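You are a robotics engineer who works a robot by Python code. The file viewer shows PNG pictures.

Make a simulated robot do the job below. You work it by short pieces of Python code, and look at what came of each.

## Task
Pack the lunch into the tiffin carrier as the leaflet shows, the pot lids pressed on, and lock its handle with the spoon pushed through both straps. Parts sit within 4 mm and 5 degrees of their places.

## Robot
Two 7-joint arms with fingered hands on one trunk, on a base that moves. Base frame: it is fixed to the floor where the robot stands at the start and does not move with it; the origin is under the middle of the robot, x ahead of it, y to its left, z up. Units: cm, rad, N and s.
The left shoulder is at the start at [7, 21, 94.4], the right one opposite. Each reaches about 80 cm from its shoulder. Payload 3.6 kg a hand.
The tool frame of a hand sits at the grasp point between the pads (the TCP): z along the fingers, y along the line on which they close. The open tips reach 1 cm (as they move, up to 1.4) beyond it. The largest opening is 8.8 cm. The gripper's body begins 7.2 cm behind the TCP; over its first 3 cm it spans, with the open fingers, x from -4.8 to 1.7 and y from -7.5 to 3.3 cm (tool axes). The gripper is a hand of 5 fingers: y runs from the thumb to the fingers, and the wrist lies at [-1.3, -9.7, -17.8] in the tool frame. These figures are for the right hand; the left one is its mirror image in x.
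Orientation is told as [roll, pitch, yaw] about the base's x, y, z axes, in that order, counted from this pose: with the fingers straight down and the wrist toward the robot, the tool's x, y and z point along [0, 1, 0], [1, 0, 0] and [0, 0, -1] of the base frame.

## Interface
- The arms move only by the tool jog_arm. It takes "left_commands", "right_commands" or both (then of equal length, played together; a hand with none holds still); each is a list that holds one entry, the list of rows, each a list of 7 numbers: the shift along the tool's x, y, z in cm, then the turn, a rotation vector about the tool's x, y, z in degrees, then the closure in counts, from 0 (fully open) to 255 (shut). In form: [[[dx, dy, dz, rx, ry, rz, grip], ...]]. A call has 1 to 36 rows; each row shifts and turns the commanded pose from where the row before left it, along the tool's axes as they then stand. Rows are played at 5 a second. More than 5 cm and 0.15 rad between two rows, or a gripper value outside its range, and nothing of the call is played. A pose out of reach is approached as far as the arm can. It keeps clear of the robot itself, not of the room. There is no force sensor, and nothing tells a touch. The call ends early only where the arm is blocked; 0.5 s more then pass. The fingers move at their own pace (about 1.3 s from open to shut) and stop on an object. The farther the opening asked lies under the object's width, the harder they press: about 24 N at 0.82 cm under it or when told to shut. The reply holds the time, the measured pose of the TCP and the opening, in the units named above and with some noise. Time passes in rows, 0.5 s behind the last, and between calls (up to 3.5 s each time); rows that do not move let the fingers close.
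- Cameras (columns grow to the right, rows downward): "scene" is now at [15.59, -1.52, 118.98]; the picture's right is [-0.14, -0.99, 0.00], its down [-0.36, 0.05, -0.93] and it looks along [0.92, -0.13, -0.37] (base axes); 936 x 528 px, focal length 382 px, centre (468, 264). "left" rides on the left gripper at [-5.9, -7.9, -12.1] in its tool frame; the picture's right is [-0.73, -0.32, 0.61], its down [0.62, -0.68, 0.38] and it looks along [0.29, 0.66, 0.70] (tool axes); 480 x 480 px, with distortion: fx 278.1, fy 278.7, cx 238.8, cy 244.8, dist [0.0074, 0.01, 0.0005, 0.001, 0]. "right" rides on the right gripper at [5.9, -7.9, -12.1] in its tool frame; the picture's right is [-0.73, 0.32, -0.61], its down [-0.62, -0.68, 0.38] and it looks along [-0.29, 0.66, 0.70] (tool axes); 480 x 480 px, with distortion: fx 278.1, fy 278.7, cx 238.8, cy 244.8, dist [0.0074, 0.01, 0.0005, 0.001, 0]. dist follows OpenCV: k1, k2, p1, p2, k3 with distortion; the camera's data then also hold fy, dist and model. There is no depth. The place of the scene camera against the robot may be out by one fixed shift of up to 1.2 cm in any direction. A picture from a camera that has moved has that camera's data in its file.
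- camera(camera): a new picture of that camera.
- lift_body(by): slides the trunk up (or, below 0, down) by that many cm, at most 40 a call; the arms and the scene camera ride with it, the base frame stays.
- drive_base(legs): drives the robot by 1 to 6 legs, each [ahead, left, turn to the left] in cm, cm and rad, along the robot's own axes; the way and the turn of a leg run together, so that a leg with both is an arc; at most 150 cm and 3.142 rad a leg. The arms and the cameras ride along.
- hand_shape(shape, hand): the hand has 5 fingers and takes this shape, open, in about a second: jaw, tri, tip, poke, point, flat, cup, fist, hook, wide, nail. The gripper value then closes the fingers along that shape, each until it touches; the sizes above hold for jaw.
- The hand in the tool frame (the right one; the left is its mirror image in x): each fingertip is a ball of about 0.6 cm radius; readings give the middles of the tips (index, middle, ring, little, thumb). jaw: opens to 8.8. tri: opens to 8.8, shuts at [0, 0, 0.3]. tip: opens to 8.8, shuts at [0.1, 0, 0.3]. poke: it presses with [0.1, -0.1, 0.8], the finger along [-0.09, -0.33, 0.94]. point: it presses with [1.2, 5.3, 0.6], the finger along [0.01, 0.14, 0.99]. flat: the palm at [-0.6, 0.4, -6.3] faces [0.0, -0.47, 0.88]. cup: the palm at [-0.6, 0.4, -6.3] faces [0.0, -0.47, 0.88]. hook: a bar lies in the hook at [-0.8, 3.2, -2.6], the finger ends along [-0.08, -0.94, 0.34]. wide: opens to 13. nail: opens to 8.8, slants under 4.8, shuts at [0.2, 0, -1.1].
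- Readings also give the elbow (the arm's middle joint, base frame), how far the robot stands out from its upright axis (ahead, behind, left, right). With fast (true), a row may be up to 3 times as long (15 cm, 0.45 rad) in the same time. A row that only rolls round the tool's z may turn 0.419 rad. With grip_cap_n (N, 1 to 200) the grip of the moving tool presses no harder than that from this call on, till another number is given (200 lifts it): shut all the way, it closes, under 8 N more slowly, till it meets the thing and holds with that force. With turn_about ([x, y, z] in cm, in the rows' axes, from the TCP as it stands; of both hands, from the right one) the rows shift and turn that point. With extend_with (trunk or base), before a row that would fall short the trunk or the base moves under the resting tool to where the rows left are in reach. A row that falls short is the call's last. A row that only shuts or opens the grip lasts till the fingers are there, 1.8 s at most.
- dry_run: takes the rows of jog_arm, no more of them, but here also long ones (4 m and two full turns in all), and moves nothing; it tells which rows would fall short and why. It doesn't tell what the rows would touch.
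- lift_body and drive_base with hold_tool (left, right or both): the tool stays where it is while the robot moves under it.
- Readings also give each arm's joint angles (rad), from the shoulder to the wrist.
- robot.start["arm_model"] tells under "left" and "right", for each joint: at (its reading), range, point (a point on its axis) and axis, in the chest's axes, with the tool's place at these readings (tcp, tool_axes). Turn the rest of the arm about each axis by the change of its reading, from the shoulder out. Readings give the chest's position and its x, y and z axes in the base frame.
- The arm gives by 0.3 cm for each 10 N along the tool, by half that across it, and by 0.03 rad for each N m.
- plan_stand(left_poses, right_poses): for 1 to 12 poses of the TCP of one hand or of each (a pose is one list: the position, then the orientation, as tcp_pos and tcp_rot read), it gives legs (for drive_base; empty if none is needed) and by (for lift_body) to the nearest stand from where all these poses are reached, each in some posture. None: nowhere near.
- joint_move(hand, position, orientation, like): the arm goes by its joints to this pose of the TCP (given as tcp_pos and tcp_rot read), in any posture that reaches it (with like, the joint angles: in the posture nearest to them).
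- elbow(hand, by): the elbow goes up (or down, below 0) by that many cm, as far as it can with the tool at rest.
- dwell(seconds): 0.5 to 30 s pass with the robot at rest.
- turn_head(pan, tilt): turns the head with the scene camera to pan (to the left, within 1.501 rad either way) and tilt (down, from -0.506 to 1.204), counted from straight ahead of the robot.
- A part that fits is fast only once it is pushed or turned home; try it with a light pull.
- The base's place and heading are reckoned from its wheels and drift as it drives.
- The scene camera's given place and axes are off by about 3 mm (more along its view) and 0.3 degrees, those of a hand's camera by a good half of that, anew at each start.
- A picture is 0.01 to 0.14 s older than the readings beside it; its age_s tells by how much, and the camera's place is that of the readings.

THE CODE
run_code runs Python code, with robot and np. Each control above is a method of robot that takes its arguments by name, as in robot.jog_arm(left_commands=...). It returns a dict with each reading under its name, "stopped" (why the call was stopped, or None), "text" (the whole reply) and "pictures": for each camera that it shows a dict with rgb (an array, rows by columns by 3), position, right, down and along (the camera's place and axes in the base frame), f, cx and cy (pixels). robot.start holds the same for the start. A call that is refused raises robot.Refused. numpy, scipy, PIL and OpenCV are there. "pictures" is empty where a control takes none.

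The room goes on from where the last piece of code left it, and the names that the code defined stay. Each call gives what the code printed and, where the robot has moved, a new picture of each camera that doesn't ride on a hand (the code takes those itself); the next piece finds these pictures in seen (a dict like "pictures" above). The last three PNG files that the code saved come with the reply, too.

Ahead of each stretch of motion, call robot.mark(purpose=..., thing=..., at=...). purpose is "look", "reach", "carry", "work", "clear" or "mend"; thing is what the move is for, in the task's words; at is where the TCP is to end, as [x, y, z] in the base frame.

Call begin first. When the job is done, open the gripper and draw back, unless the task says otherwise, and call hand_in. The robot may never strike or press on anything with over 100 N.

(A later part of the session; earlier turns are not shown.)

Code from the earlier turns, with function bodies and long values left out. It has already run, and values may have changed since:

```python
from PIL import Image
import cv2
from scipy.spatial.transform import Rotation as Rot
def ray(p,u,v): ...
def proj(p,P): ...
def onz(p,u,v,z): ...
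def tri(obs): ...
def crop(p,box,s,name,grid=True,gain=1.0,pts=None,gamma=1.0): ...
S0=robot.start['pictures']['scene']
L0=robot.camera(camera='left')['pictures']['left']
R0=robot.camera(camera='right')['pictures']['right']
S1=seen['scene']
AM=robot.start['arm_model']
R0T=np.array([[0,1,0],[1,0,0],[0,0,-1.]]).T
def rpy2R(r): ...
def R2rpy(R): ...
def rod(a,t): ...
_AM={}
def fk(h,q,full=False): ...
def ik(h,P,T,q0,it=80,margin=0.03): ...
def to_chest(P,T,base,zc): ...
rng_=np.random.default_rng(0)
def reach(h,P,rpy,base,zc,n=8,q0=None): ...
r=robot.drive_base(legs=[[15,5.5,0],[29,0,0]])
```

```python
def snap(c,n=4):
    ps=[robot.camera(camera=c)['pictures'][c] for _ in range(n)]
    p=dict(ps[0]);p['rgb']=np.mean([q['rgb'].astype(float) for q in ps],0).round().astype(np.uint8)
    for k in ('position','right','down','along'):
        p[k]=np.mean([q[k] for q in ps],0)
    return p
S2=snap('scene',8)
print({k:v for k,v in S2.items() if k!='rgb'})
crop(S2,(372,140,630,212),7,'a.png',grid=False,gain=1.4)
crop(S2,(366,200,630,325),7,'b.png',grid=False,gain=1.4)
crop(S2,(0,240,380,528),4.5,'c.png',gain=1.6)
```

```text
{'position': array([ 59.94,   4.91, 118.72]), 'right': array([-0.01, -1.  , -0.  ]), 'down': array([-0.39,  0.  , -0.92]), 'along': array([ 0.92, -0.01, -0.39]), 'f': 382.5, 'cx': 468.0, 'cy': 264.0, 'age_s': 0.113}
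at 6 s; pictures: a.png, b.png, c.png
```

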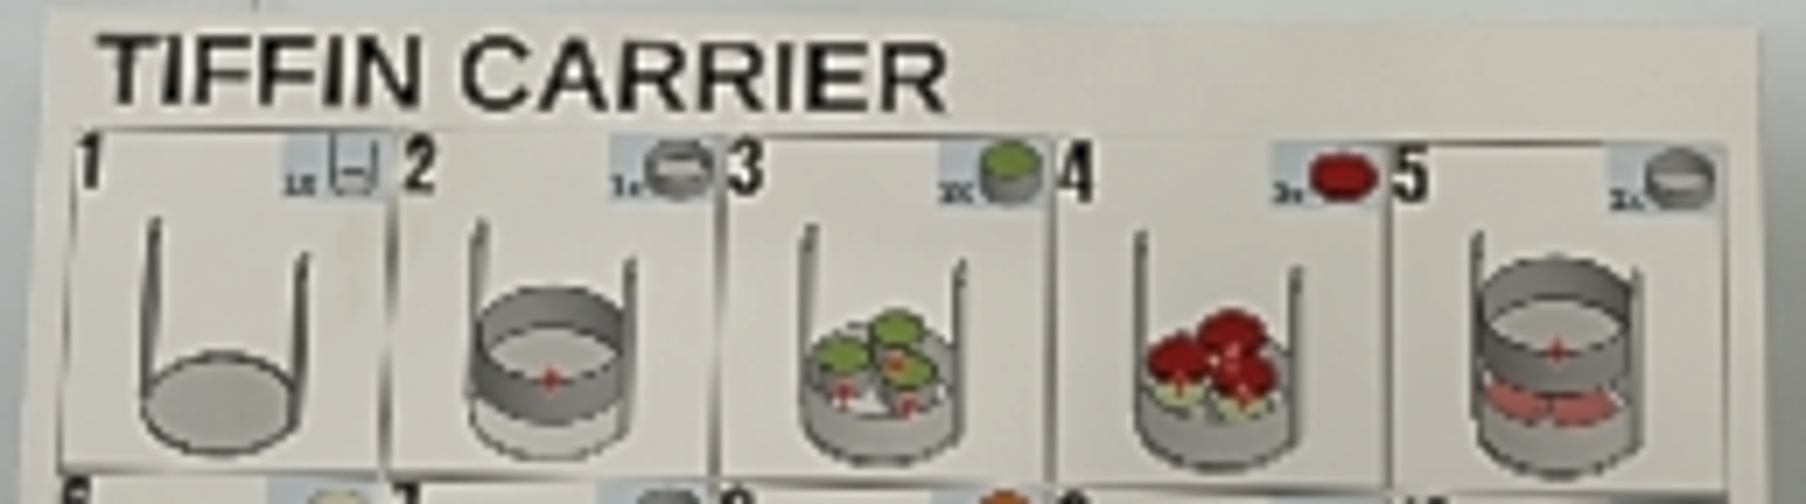

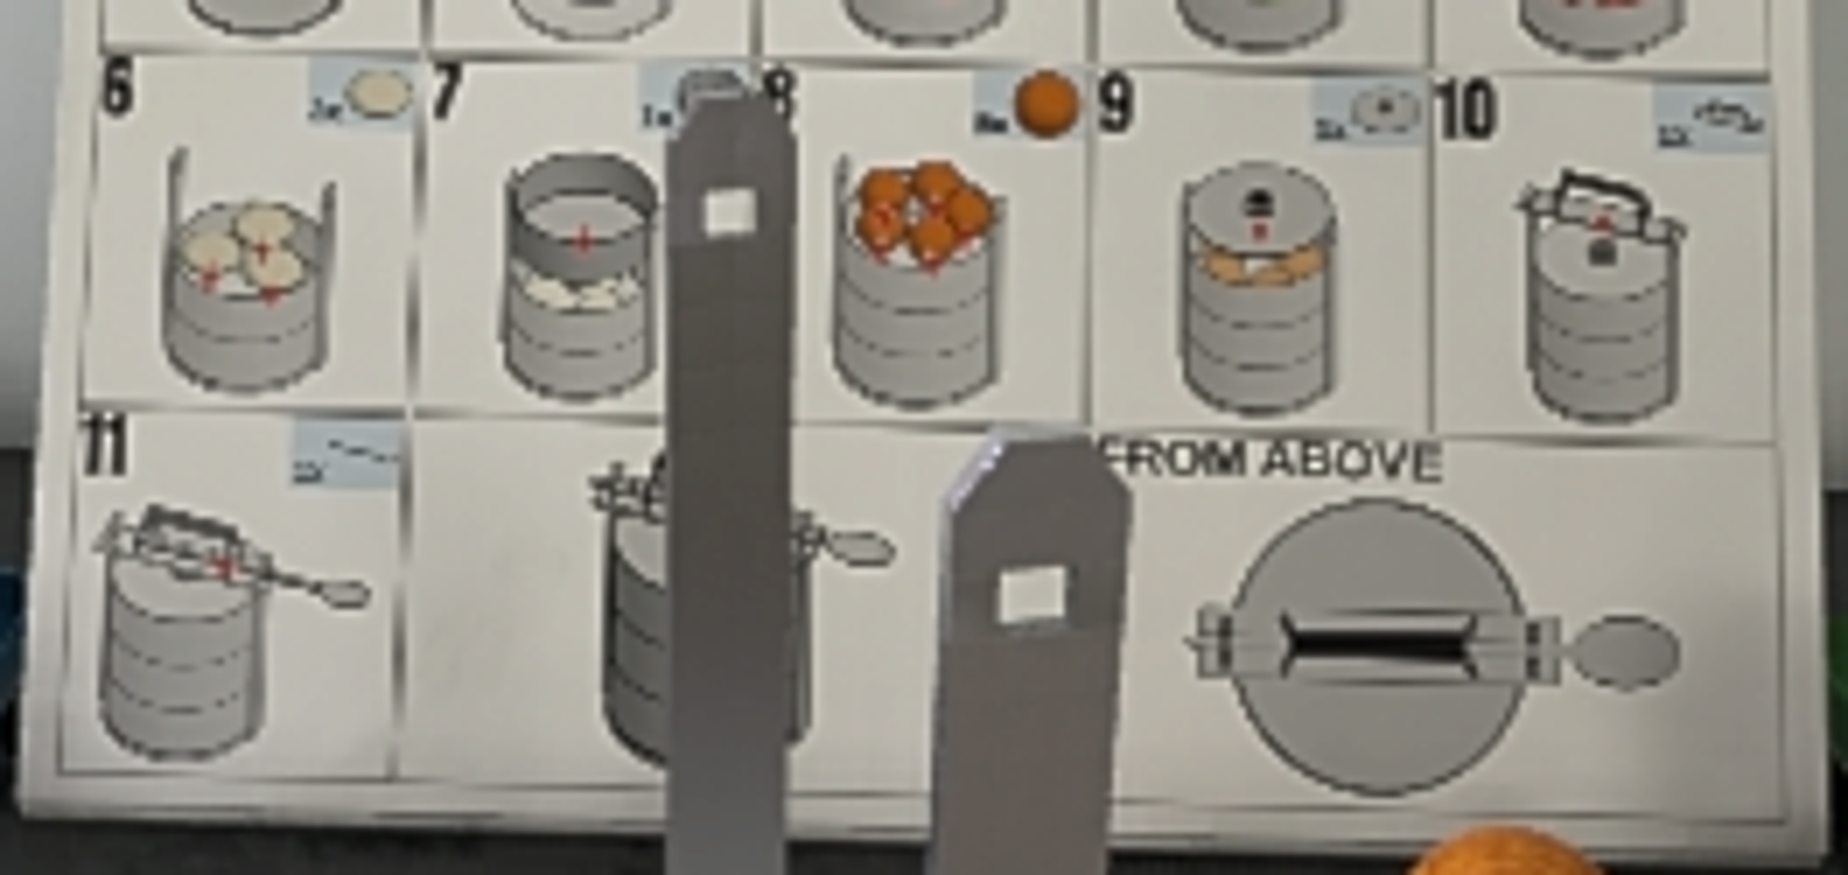

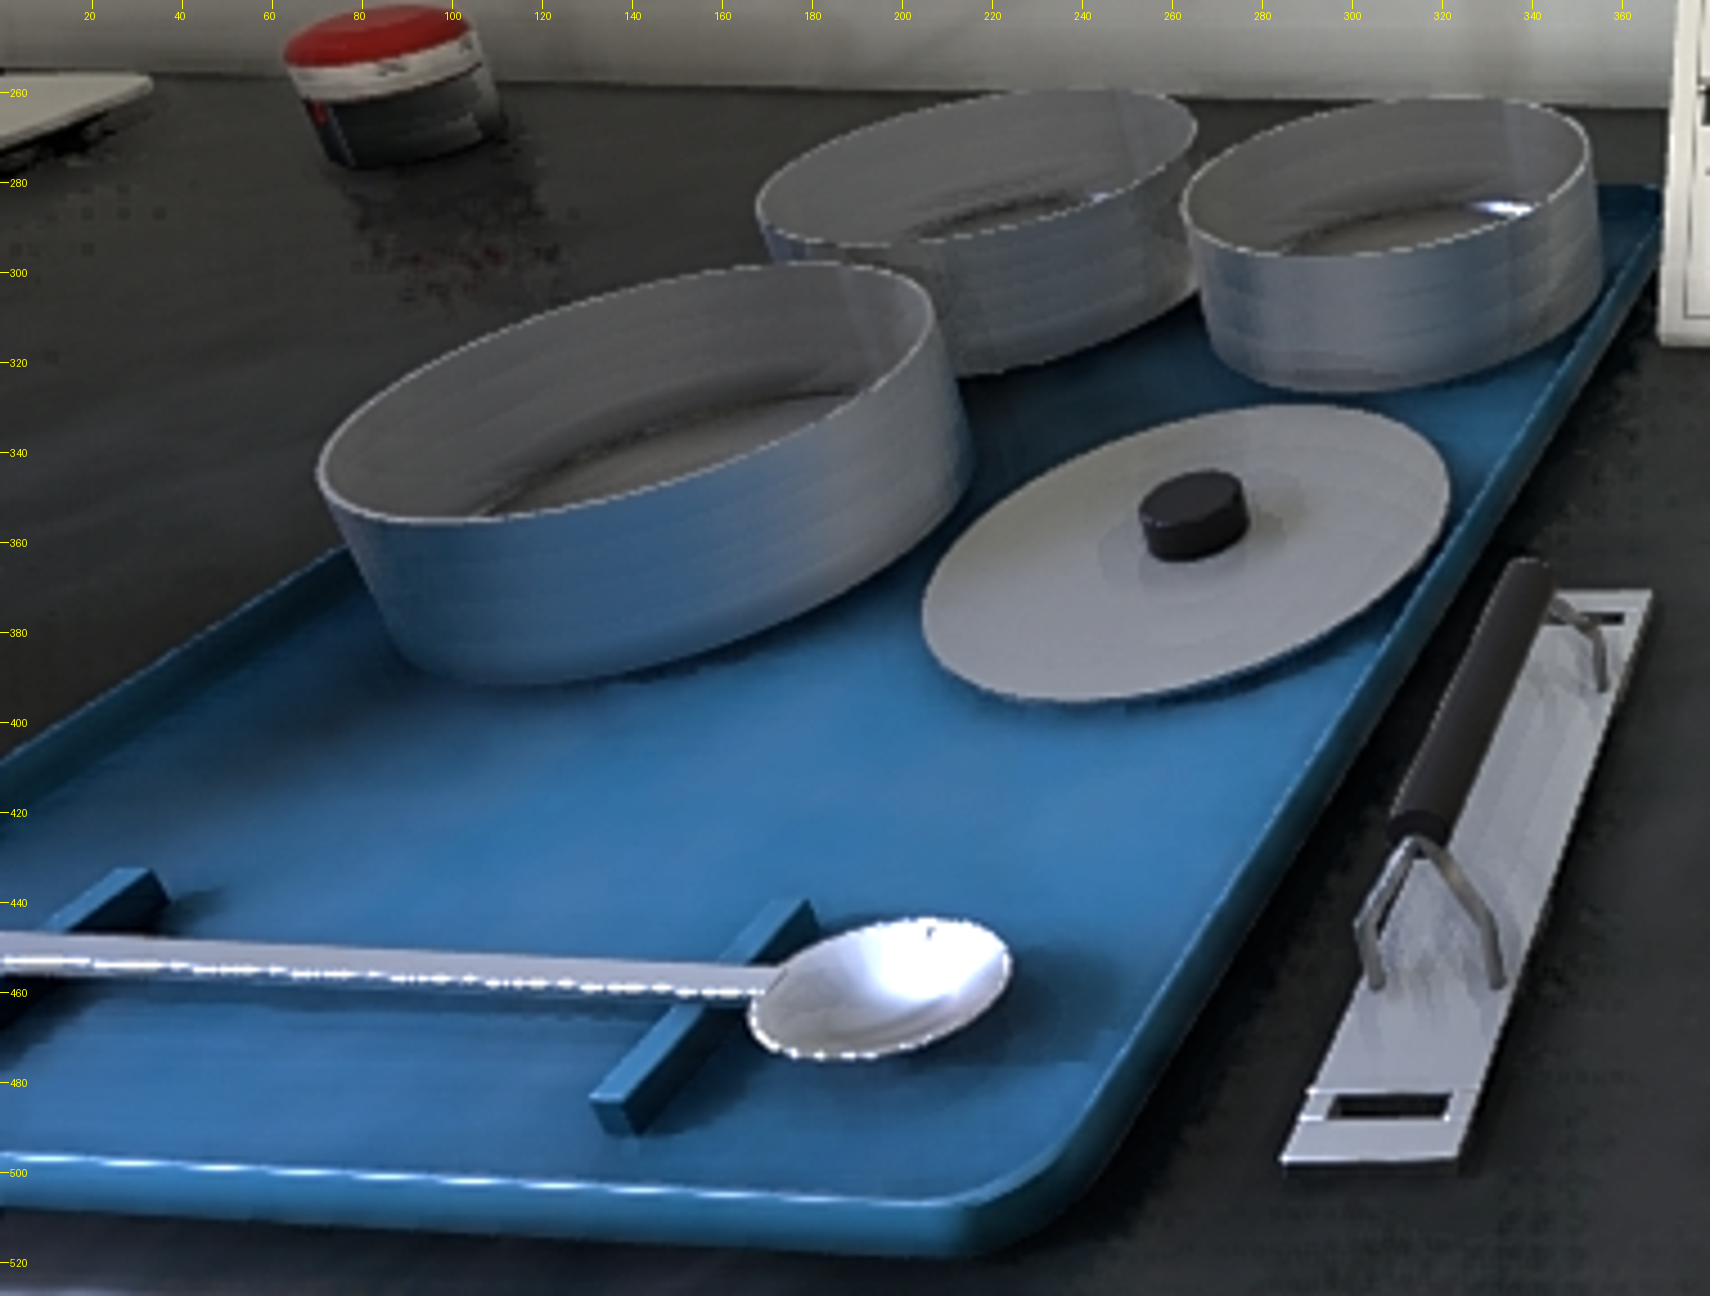

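```python
L2=snap('left');R2=snap('right')
crop(L2,(0,0,480,480),2.5,'a.png',gain=1.3);crop(R2,(0,0,480,480),2.5,'b.png',gain=1.3)
crop(S2,(560,250,936,528),4.5,'c.png',gain=1.4)
```

```text
at 6 s; pictures: a.png, b.png, c.png
```

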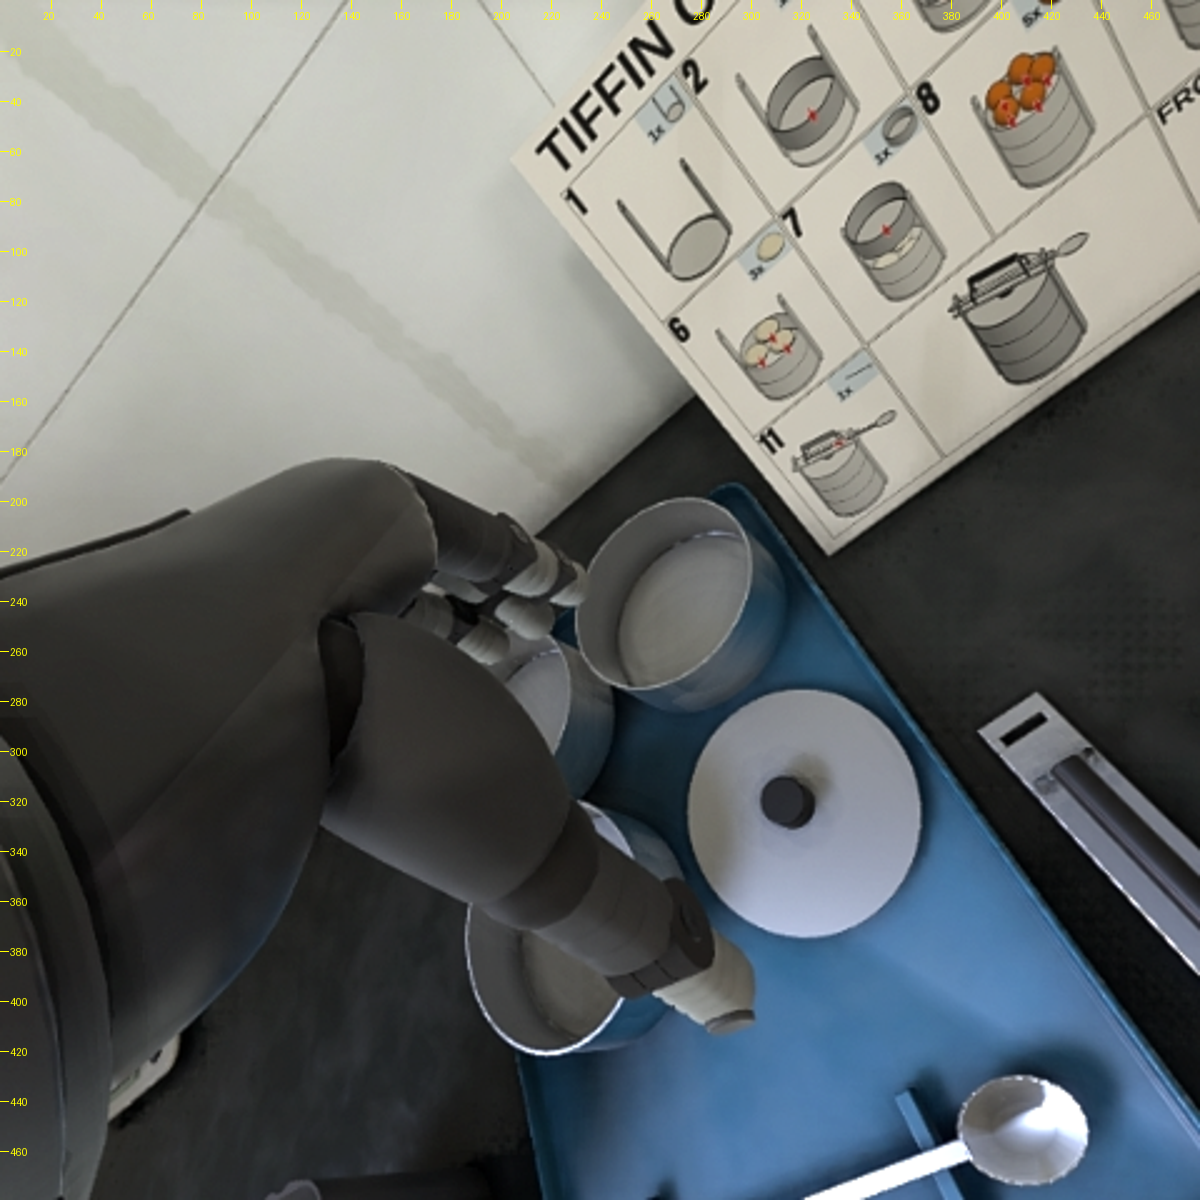

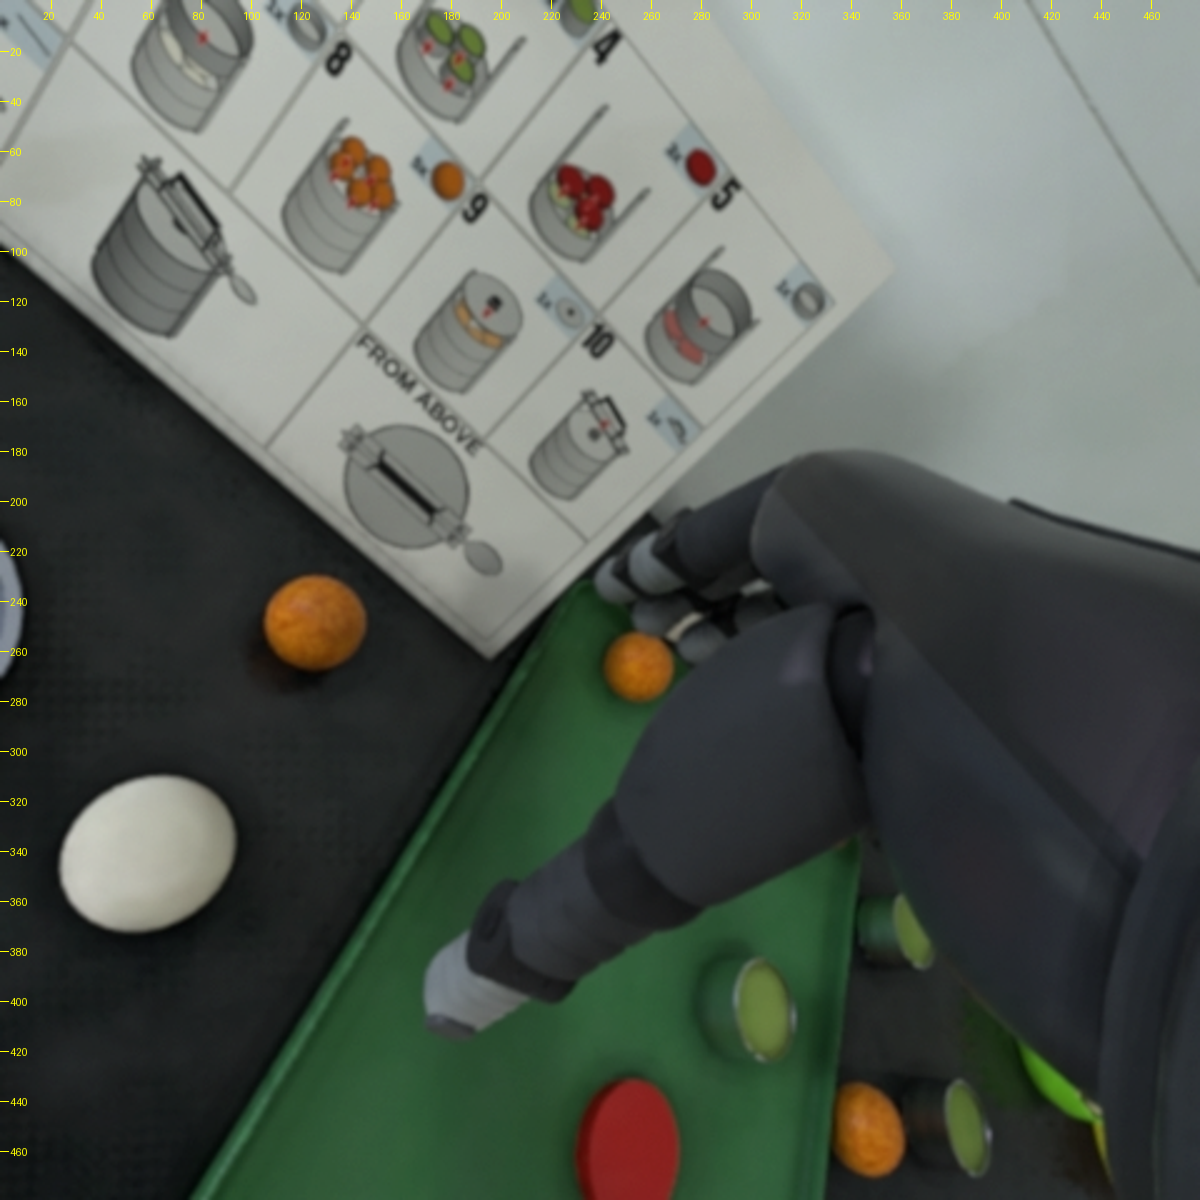

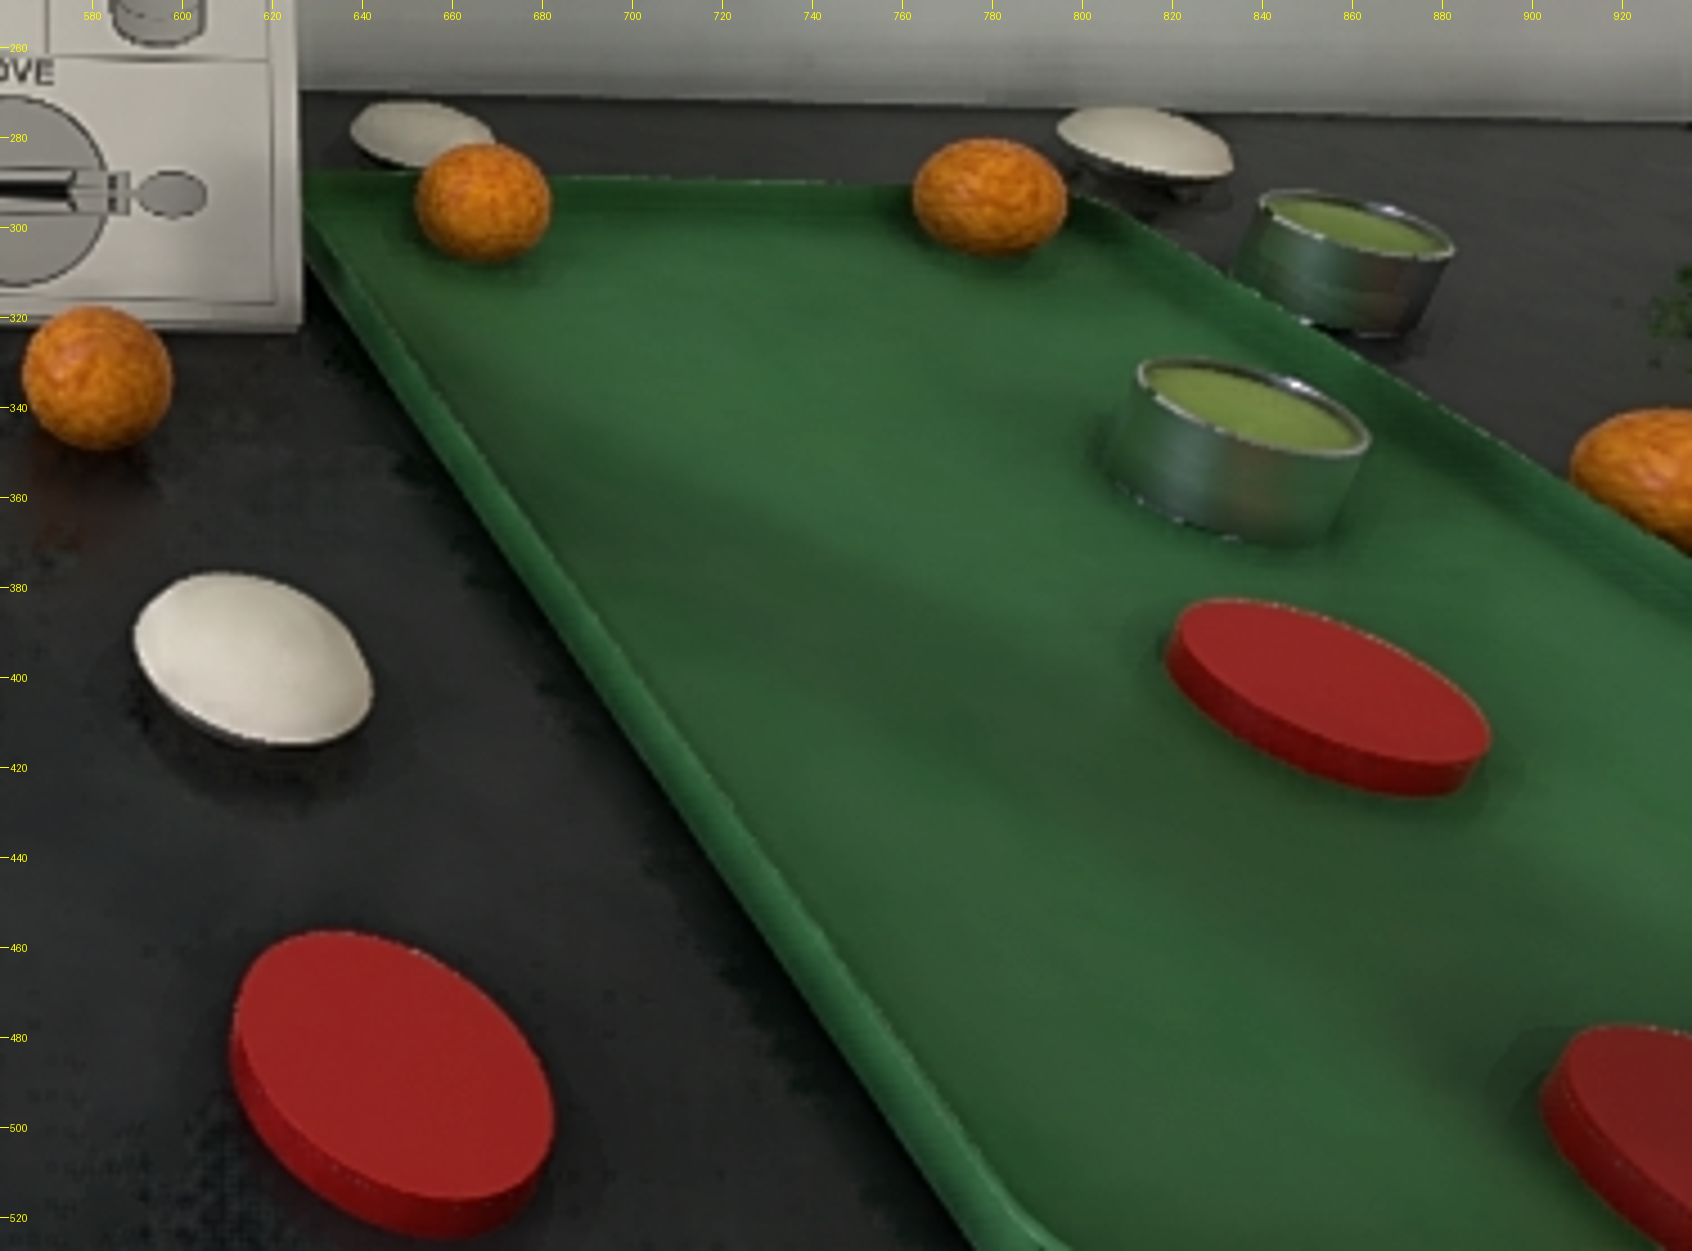

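```python
robot.mark(purpose='look',thing='the parts on the counter, from working height',at=[96.6,-17,130])
r=robot.lift_body(by=22)
r=robot.turn_head(pan=-0.1,tilt=0.85)
print(r['text'])
S3=snap('scene',8);L3=snap('left');R3=snap('right')
crop(L3,(0,0,480,480),2.5,'a.png',gain=1.3);crop(R3,(0,0,480,480),2.5,'b.png',gain=1.3)
crop(S3,(0,0,936,528),2,'c.png',gain=1.4)
```

```text
clock: 11.1
left_tcp_pos: [95.38, 27.23, 135.59]
left_tcp_rot: [0.001, 0.002, -0.01]
left_grip_width: 8.77
left_shape: jaw
left_fingertips: [[-0.47, 4.88, 0.22], [0.97, 5.05, 0.33], [2.32, 5.01, 0.02], [3.59, 4.79, -1.71], [0.02, -5.1, 0.16]]
left_joint angles: [-0.312, 2.56, 0.834, 1.351, 2.154, -1.367, 0.517]
left_elbow: [61.89, 41.34, 141.22]
right_tcp_pos: [96.79, -17.12, 130.19]
right_tcp_rot: [0.0, 0.001, -0.01]
right_grip_width: 8.77
right_shape: jaw
right_fingertips: [[0.55, 4.89, 0.19], [-0.94, 4.95, 0.33], [-2.25, 4.99, 0.05], [-3.55, 4.85, -1.55], [-0.01, -4.99, 0.09]]
right_joint angles: [2.583, 0.721, -2.002, 1.499, 1.859, -1.414, 0.698]
right_elbow: [65.27, -34.38, 136.49]
trunk travel left (down, up): [-70.0, 24.0]
robot x, y, heading: [44.59, 4.82, -0.011]
stands out: [58.9, 26.7, 43.9, 46.9]
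chest position: [44.58, 4.99, 116.25]
chest axes: [[1.0, -0.0097, -0.0024], [0.0097, 1.0, 0.0001], [0.0024, -0.0001, 1.0]]
head pan, tilt: [-0.099, 0.848]
at 11 s; pictures: scene, a.png, b.png, c.png
```

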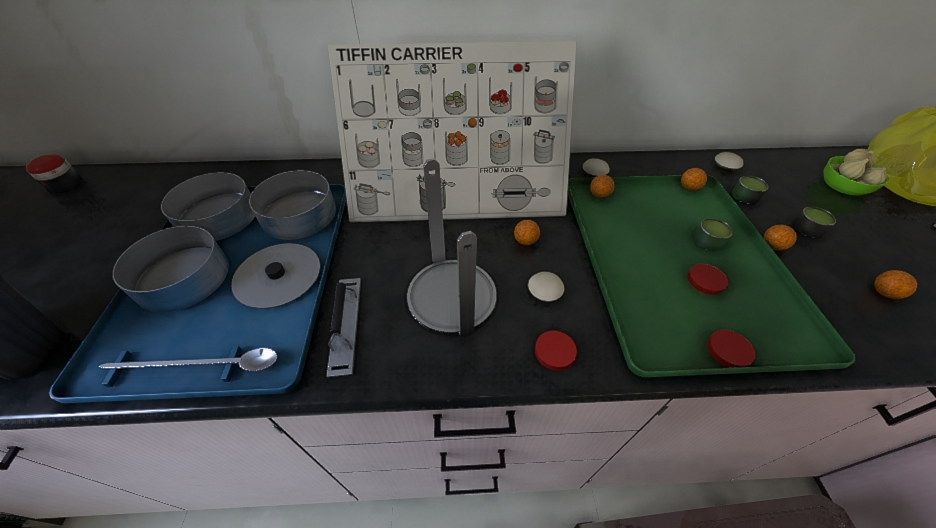

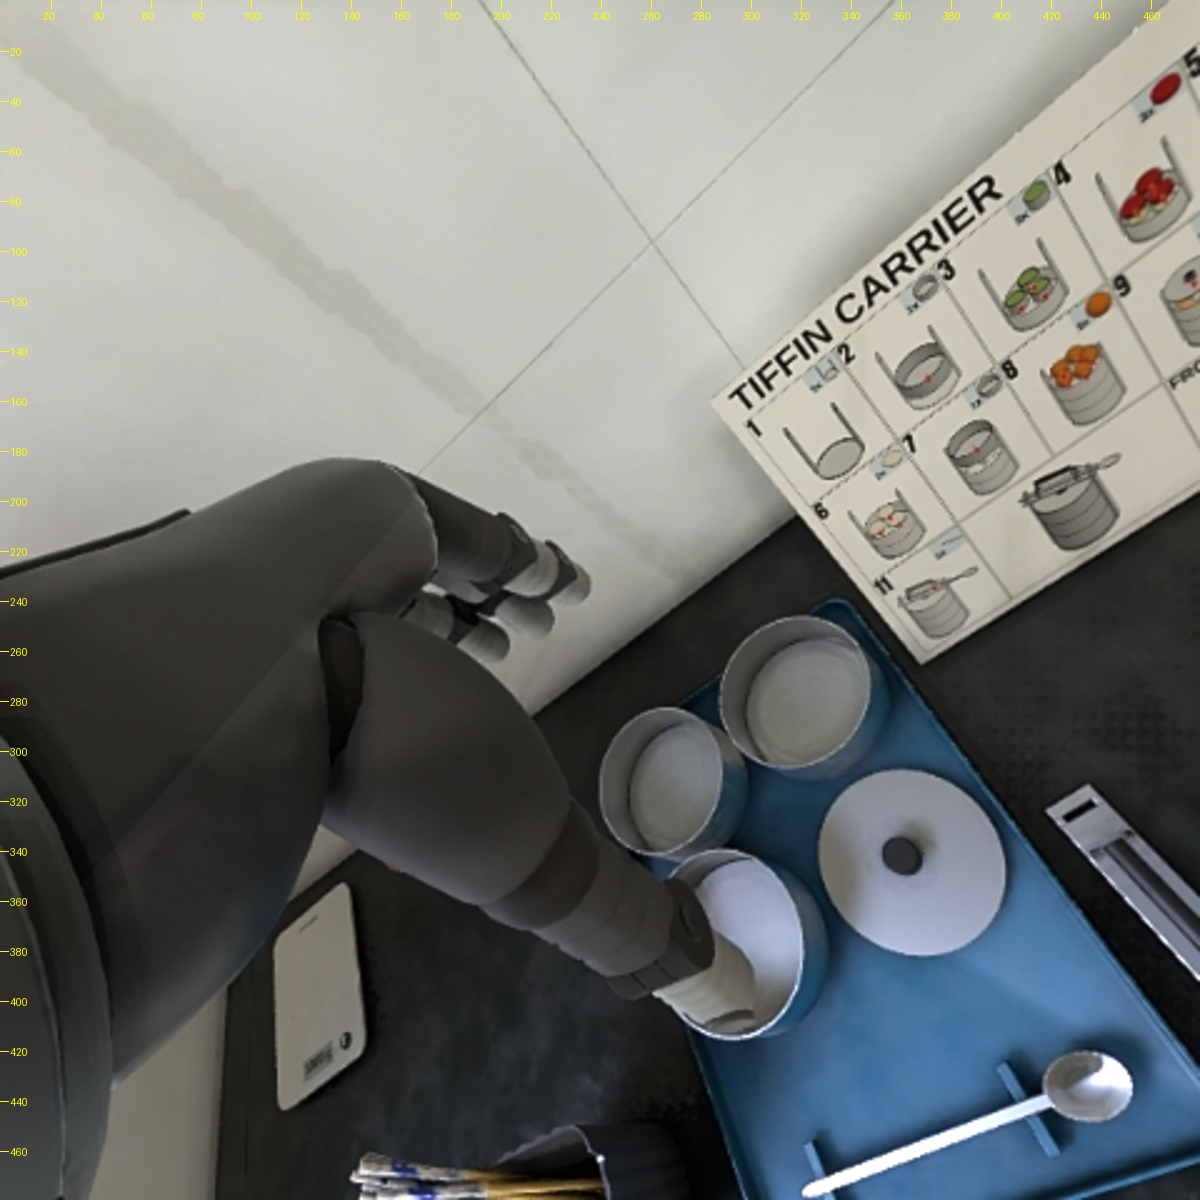

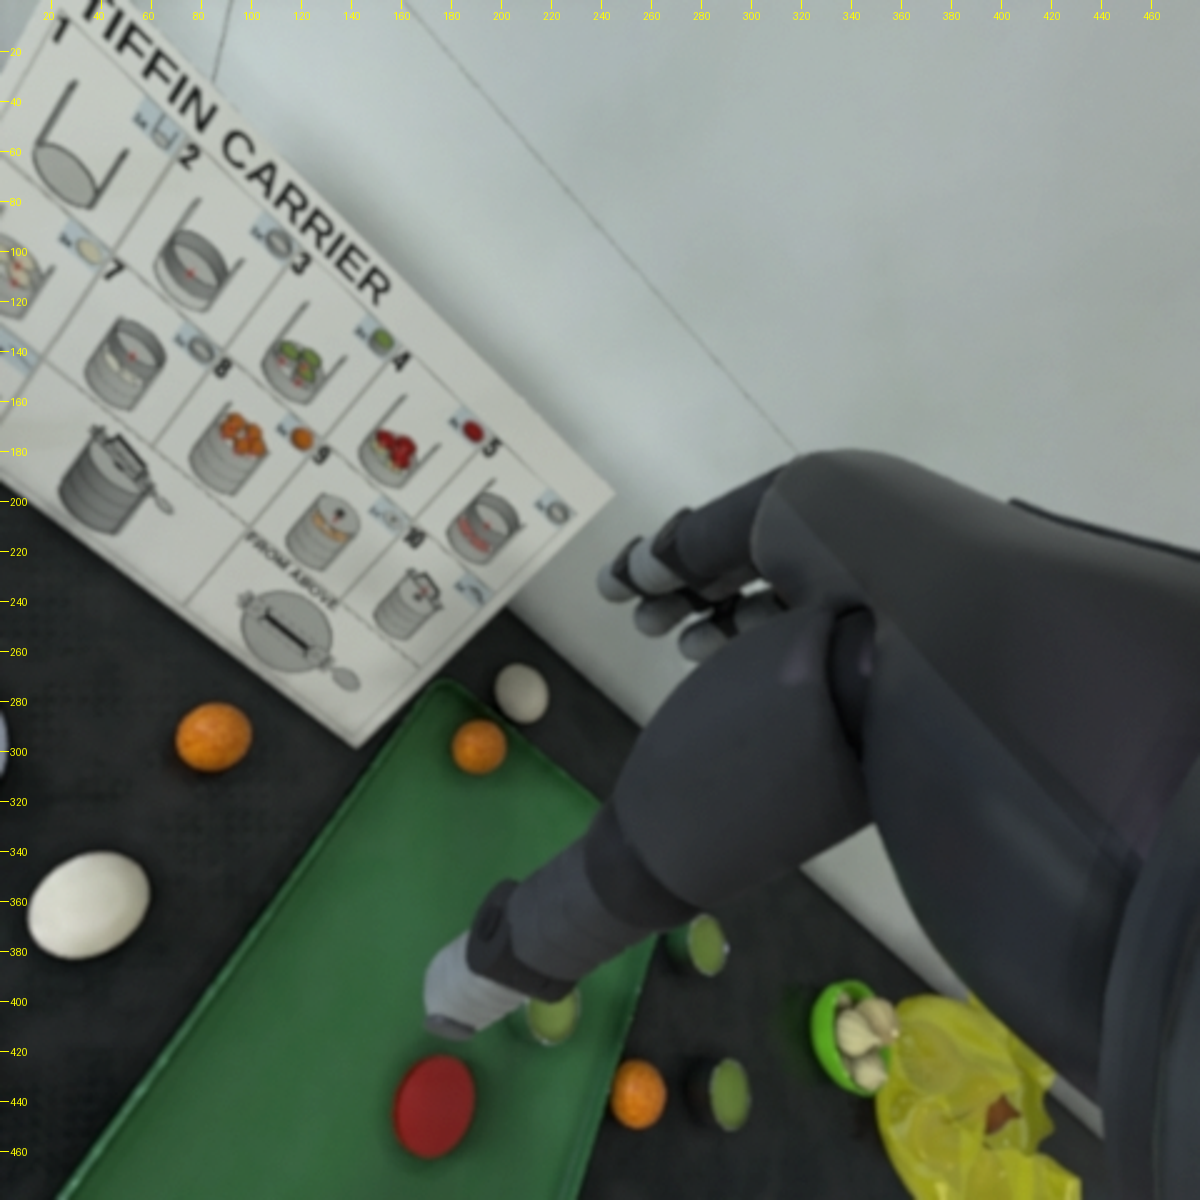

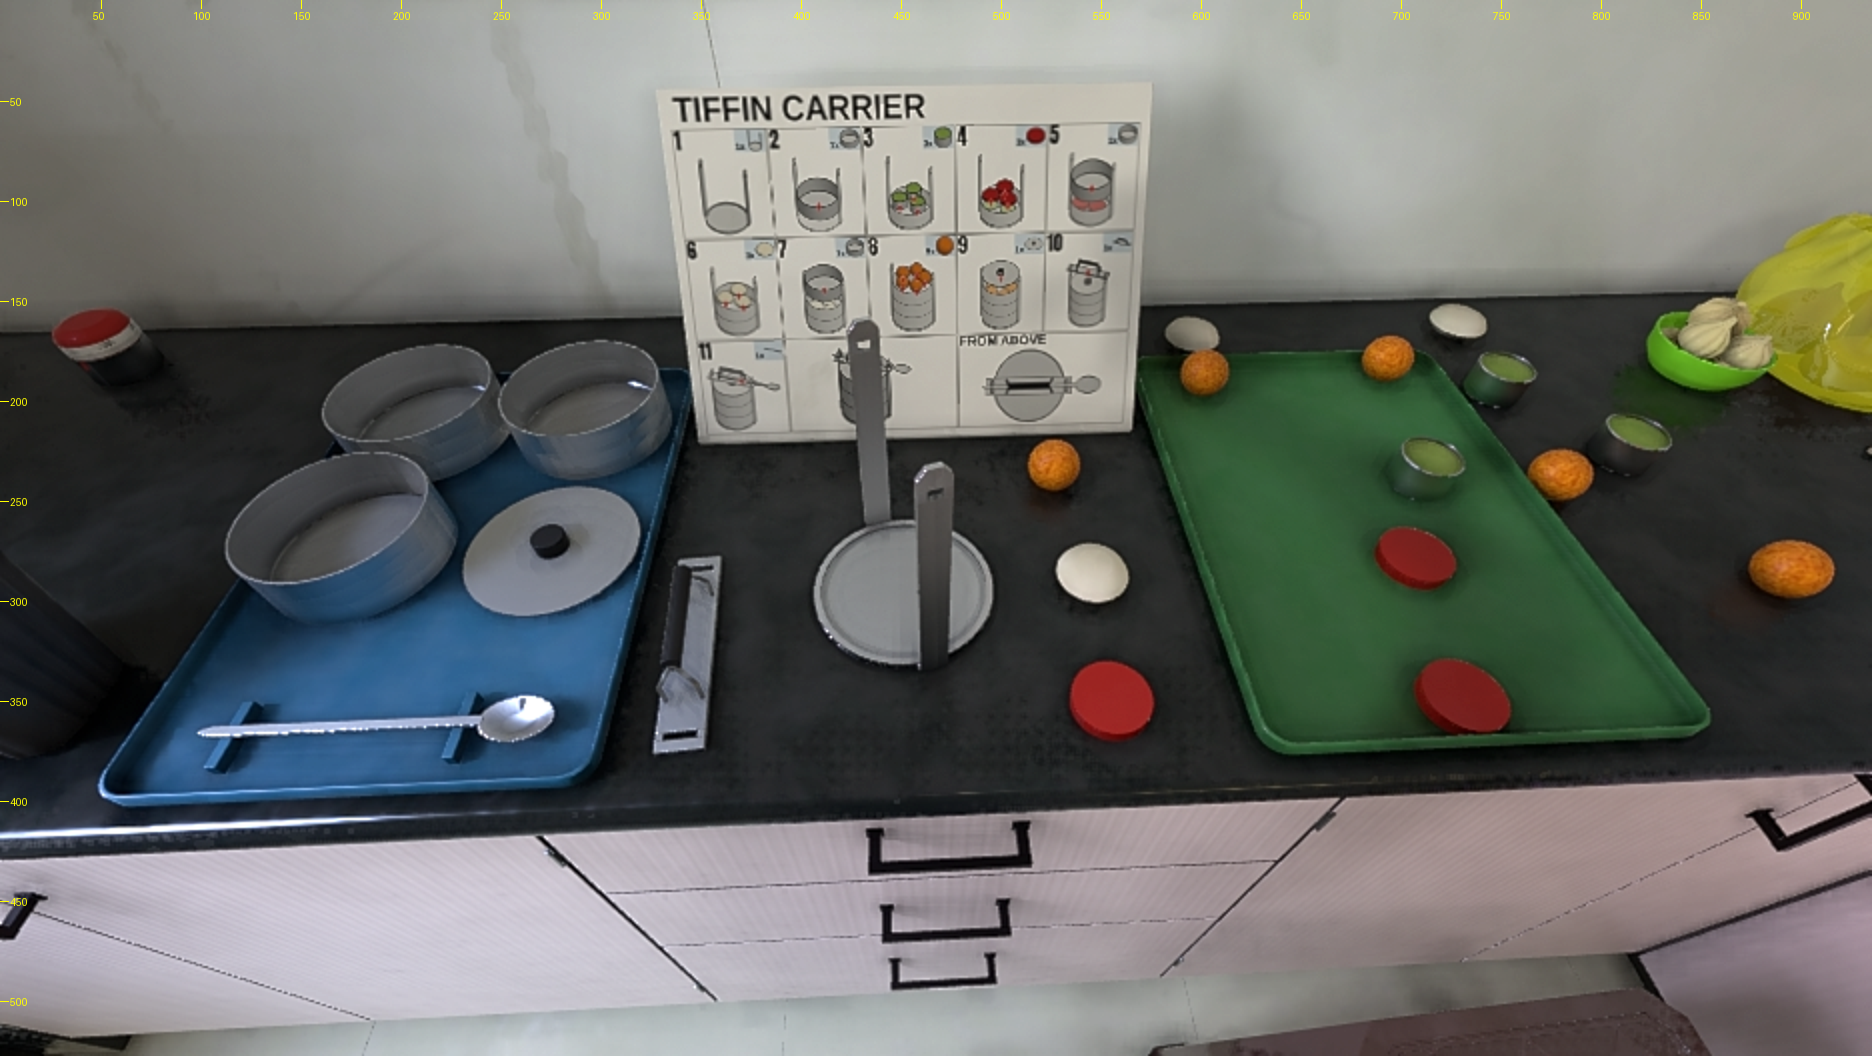

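```python
import pickle
ps=[robot.camera(camera='left')['pictures']['left'] for _ in range(3)]
for p in ps: print(p['position'],np.round(p['along']*1000,1))
TL=tri([(S2,379,142),(S3,328,44.5),(L2,204.5,63),(L3,284,159)]);TR=tri([(S2,624,144),(S3,576,41),(R2,358,106),(R3,246,196)])
BL=tri([(S2,369,316),(S3,349,221),(L2,331,221),(L3,368,265)]);BR=tri([(S2,626,323),(S3,566,215),(R2,195,263),(R3,142,299)])
print(TL,TR,BL,BR,sep='\n')
o=BL[0];ex=BR[0]-BL[0];W=np.linalg.norm(ex);ex/=W
ey=(TL[0]-BL[0]+TR[0]-BR[0])/2;ey-=ex*(ey@ex);H=np.linalg.norm(ey);ey/=H
print(W,H,ex,ey)
sc=20
gx,gy=np.meshgrid(np.arange(int(W*sc))/sc,H-np.arange(int(H*sc))/sc)
G=o+gx[...,None]*ex+gy[...,None]*ey
def rect(p,G):
    uv=proj(p,G.reshape(-1,3)).reshape(G.shape[0],G.shape[1],2).astype(np.float32)
    im=cv2.remap(p['rgb'],uv[...,0],uv[...,1],cv2.INTER_CUBIC)
    h,w=p['rgb'].shape[:2]
    ok=(uv[...,0]>2)&(uv[...,0]<w-3)&(uv[...,1]>2)&(uv[...,1]<h-3)
    return im,ok
views=dict(S2=S2,S3=S3,L2=L2,L3=L3,R2=R2,R3=R3)
RI={k:rect(p,G) for k,p in views.items()}
Image.fromarray(np.vstack([np.hstack([RI[a][0],RI[b][0]]) for a,b in (('S2','S3'),('L2','L3'),('R2','R3'))])).save('a.png')
```

```text
[ 87.3   21.35 147.73] [ 657.6  283.7 -697.9]
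[ 87.3   21.35 147.73] [ 657.6  283.7 -697.9]
[ 87.3   21.35 147.73] [ 657.6  283.7 -697.9]
(array([129.75,  19.84, 112.25]), [0.13, 0.26, 0.33, 0.08])
(array([126.88, -21.62, 112.3 ]), [0.31, 0.23, 0.27, 0.31])
(array([115.16,  20.93,  86.17]), [0.11, 0.17, 0.11, 0.11])
(array([112.05, -20.62,  86.54]), [0.08, 0.32, 0.19, 0.27])
41.667644534797894 29.8227425905147 [-0.07 -1.    0.01] [ 0.49 -0.03  0.87]
at 11 s; pictures: a.png
```

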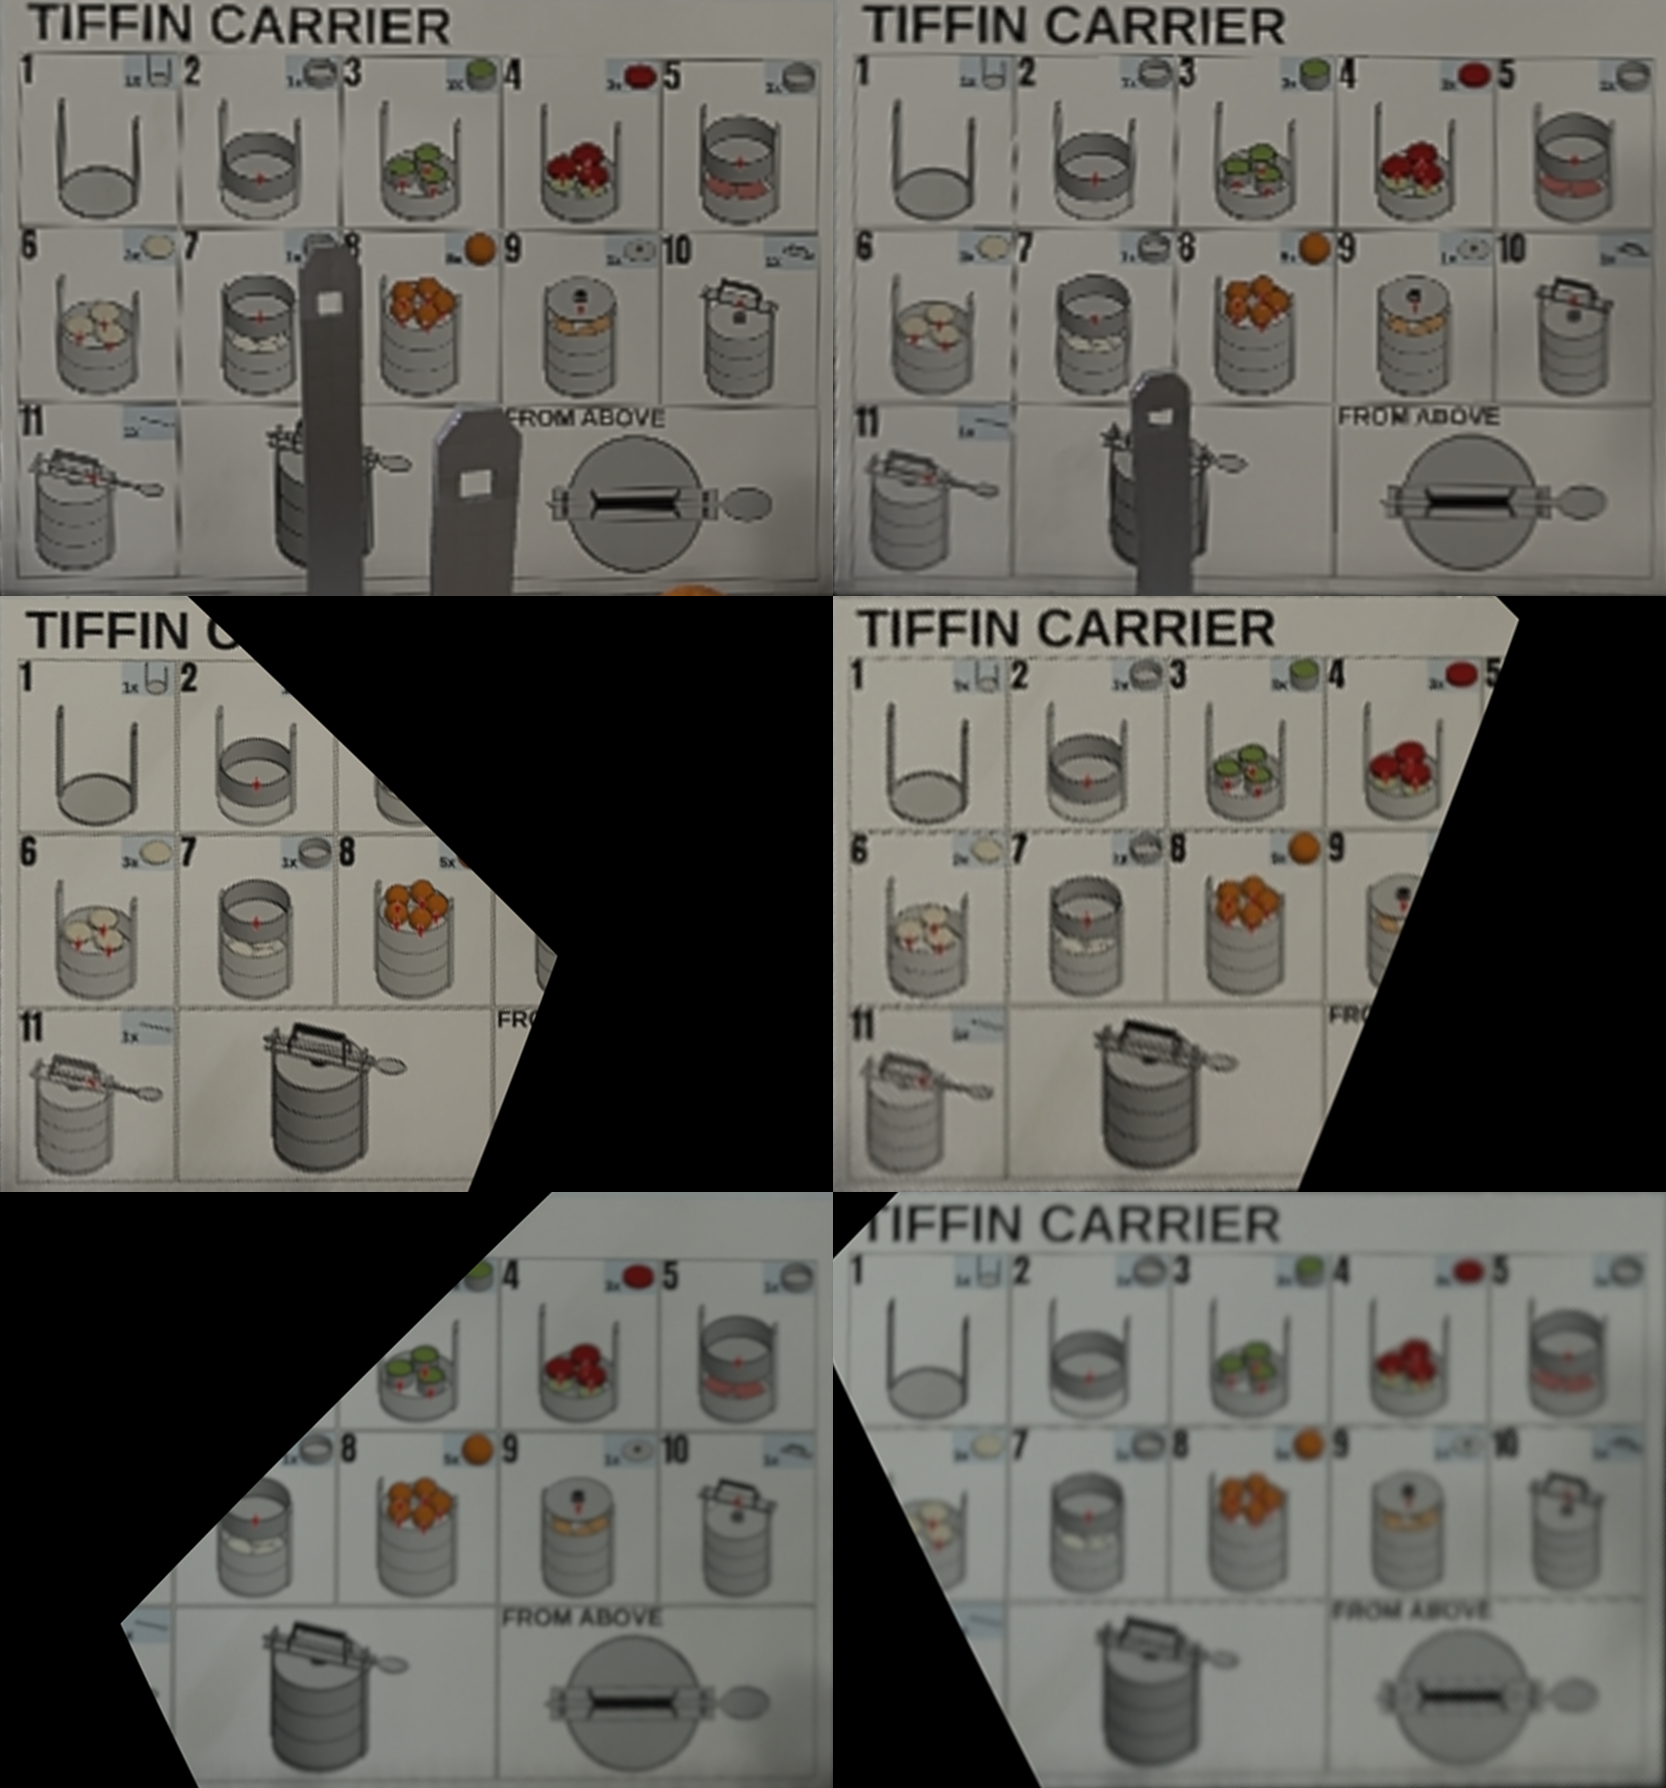

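```python
def gray(a):
    g=cv2.GaussianBlur(a.astype(np.float32).mean(2),(0,0),2.0)
    return g/cv2.GaussianBlur(g,(0,0),25)
GI={k:gray(v[0]) for k,v in RI.items()}
cs=[(70,28),(170,25),(270,25),(400,25)]+[(x,170) for x in (100,260,420,580,740)]+[(x,330) for x in (100,255,420,580,740)]+[(x,75) for x in (170,330,490,650)]+[(x,248) for x in (170,490,650)]+[(90,490),(160,425),(630,500),(740,505),(590,420),(330,500)]
OBS=[] # list of dict view->(u,v)
def match(a,b,c,hw=38,sr=14):
    x,y=c;hy=min(hw,y-sr-1) if y<60 else hw
    if hy<8: hy=12;sr=min(sr,y-13)
    t=a[y-hy:y+hy+1,x-hw:x+hw+1];s=b[y-hy-sr:y+hy+sr+1,x-hw-sr:x+hw+sr+1]
    m=cv2.matchTemplate(s,t,cv2.TM_CCOEFF_NORMED);_,mx,_,(i,j)=cv2.minMaxLoc(m)
    if not(0<i<2*sr and 0<j<2*sr):return None,0
    dx=.5*(m[j,i-1]-m[j,i+1])/(m[j,i-1]-2*m[j,i]+m[j,i+1]);dy=.5*(m[j-1,i]-m[j+1,i])/(m[j-1,i]-2*m[j,i]+m[j+1,i])
    return (x+i-sr+dx,y+j-sr+dy),mx
for c in cs:
    ref='S3' if c!=(330,500) else 'L3'
    d={}
    for k in views:
        if not RI[k][1][max(0,c[1]-45):c[1]+45,c[0]-45:c[0]+45].all():continue
        if c==(330,500) and k[0]=='S':continue
        q,mx=match(GI[ref],GI[k],c)
        if q is None or mx<0.8:continue
        X=o+q[0]/sc*ex+(H-q[1]/sc)*ey
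        d[k]=tuple(proj(views[k],X)[0])
    if len(d)>1:OBS.append(d)
print(len(OBS),[len(d) for d in OBS])
NLEAF=len(OBS)
crop(S3,(310,140,510,390),6,'a.png',gain=1.5)
crop(S2,(275,200,560,510),5,'b.png',gain=1.5)
crop(L3,(310,290,480,480),7,'c.png',gain=1.2)
```

```text
code14:4: RuntimeWarning: invalid value encountered in divide
  return g/cv2.GaussianBlur(g,(0,0),25)
27 [4, 4, 4, 4, 5, 5, 4, 4, 4, 4, 5, 6, 4, 4, 4, 4, 4, 4, 5, 5, 4, 4, 4, 4, 4, 4, 4]
at 11 s; pictures: a.png, b.png, c.png
```

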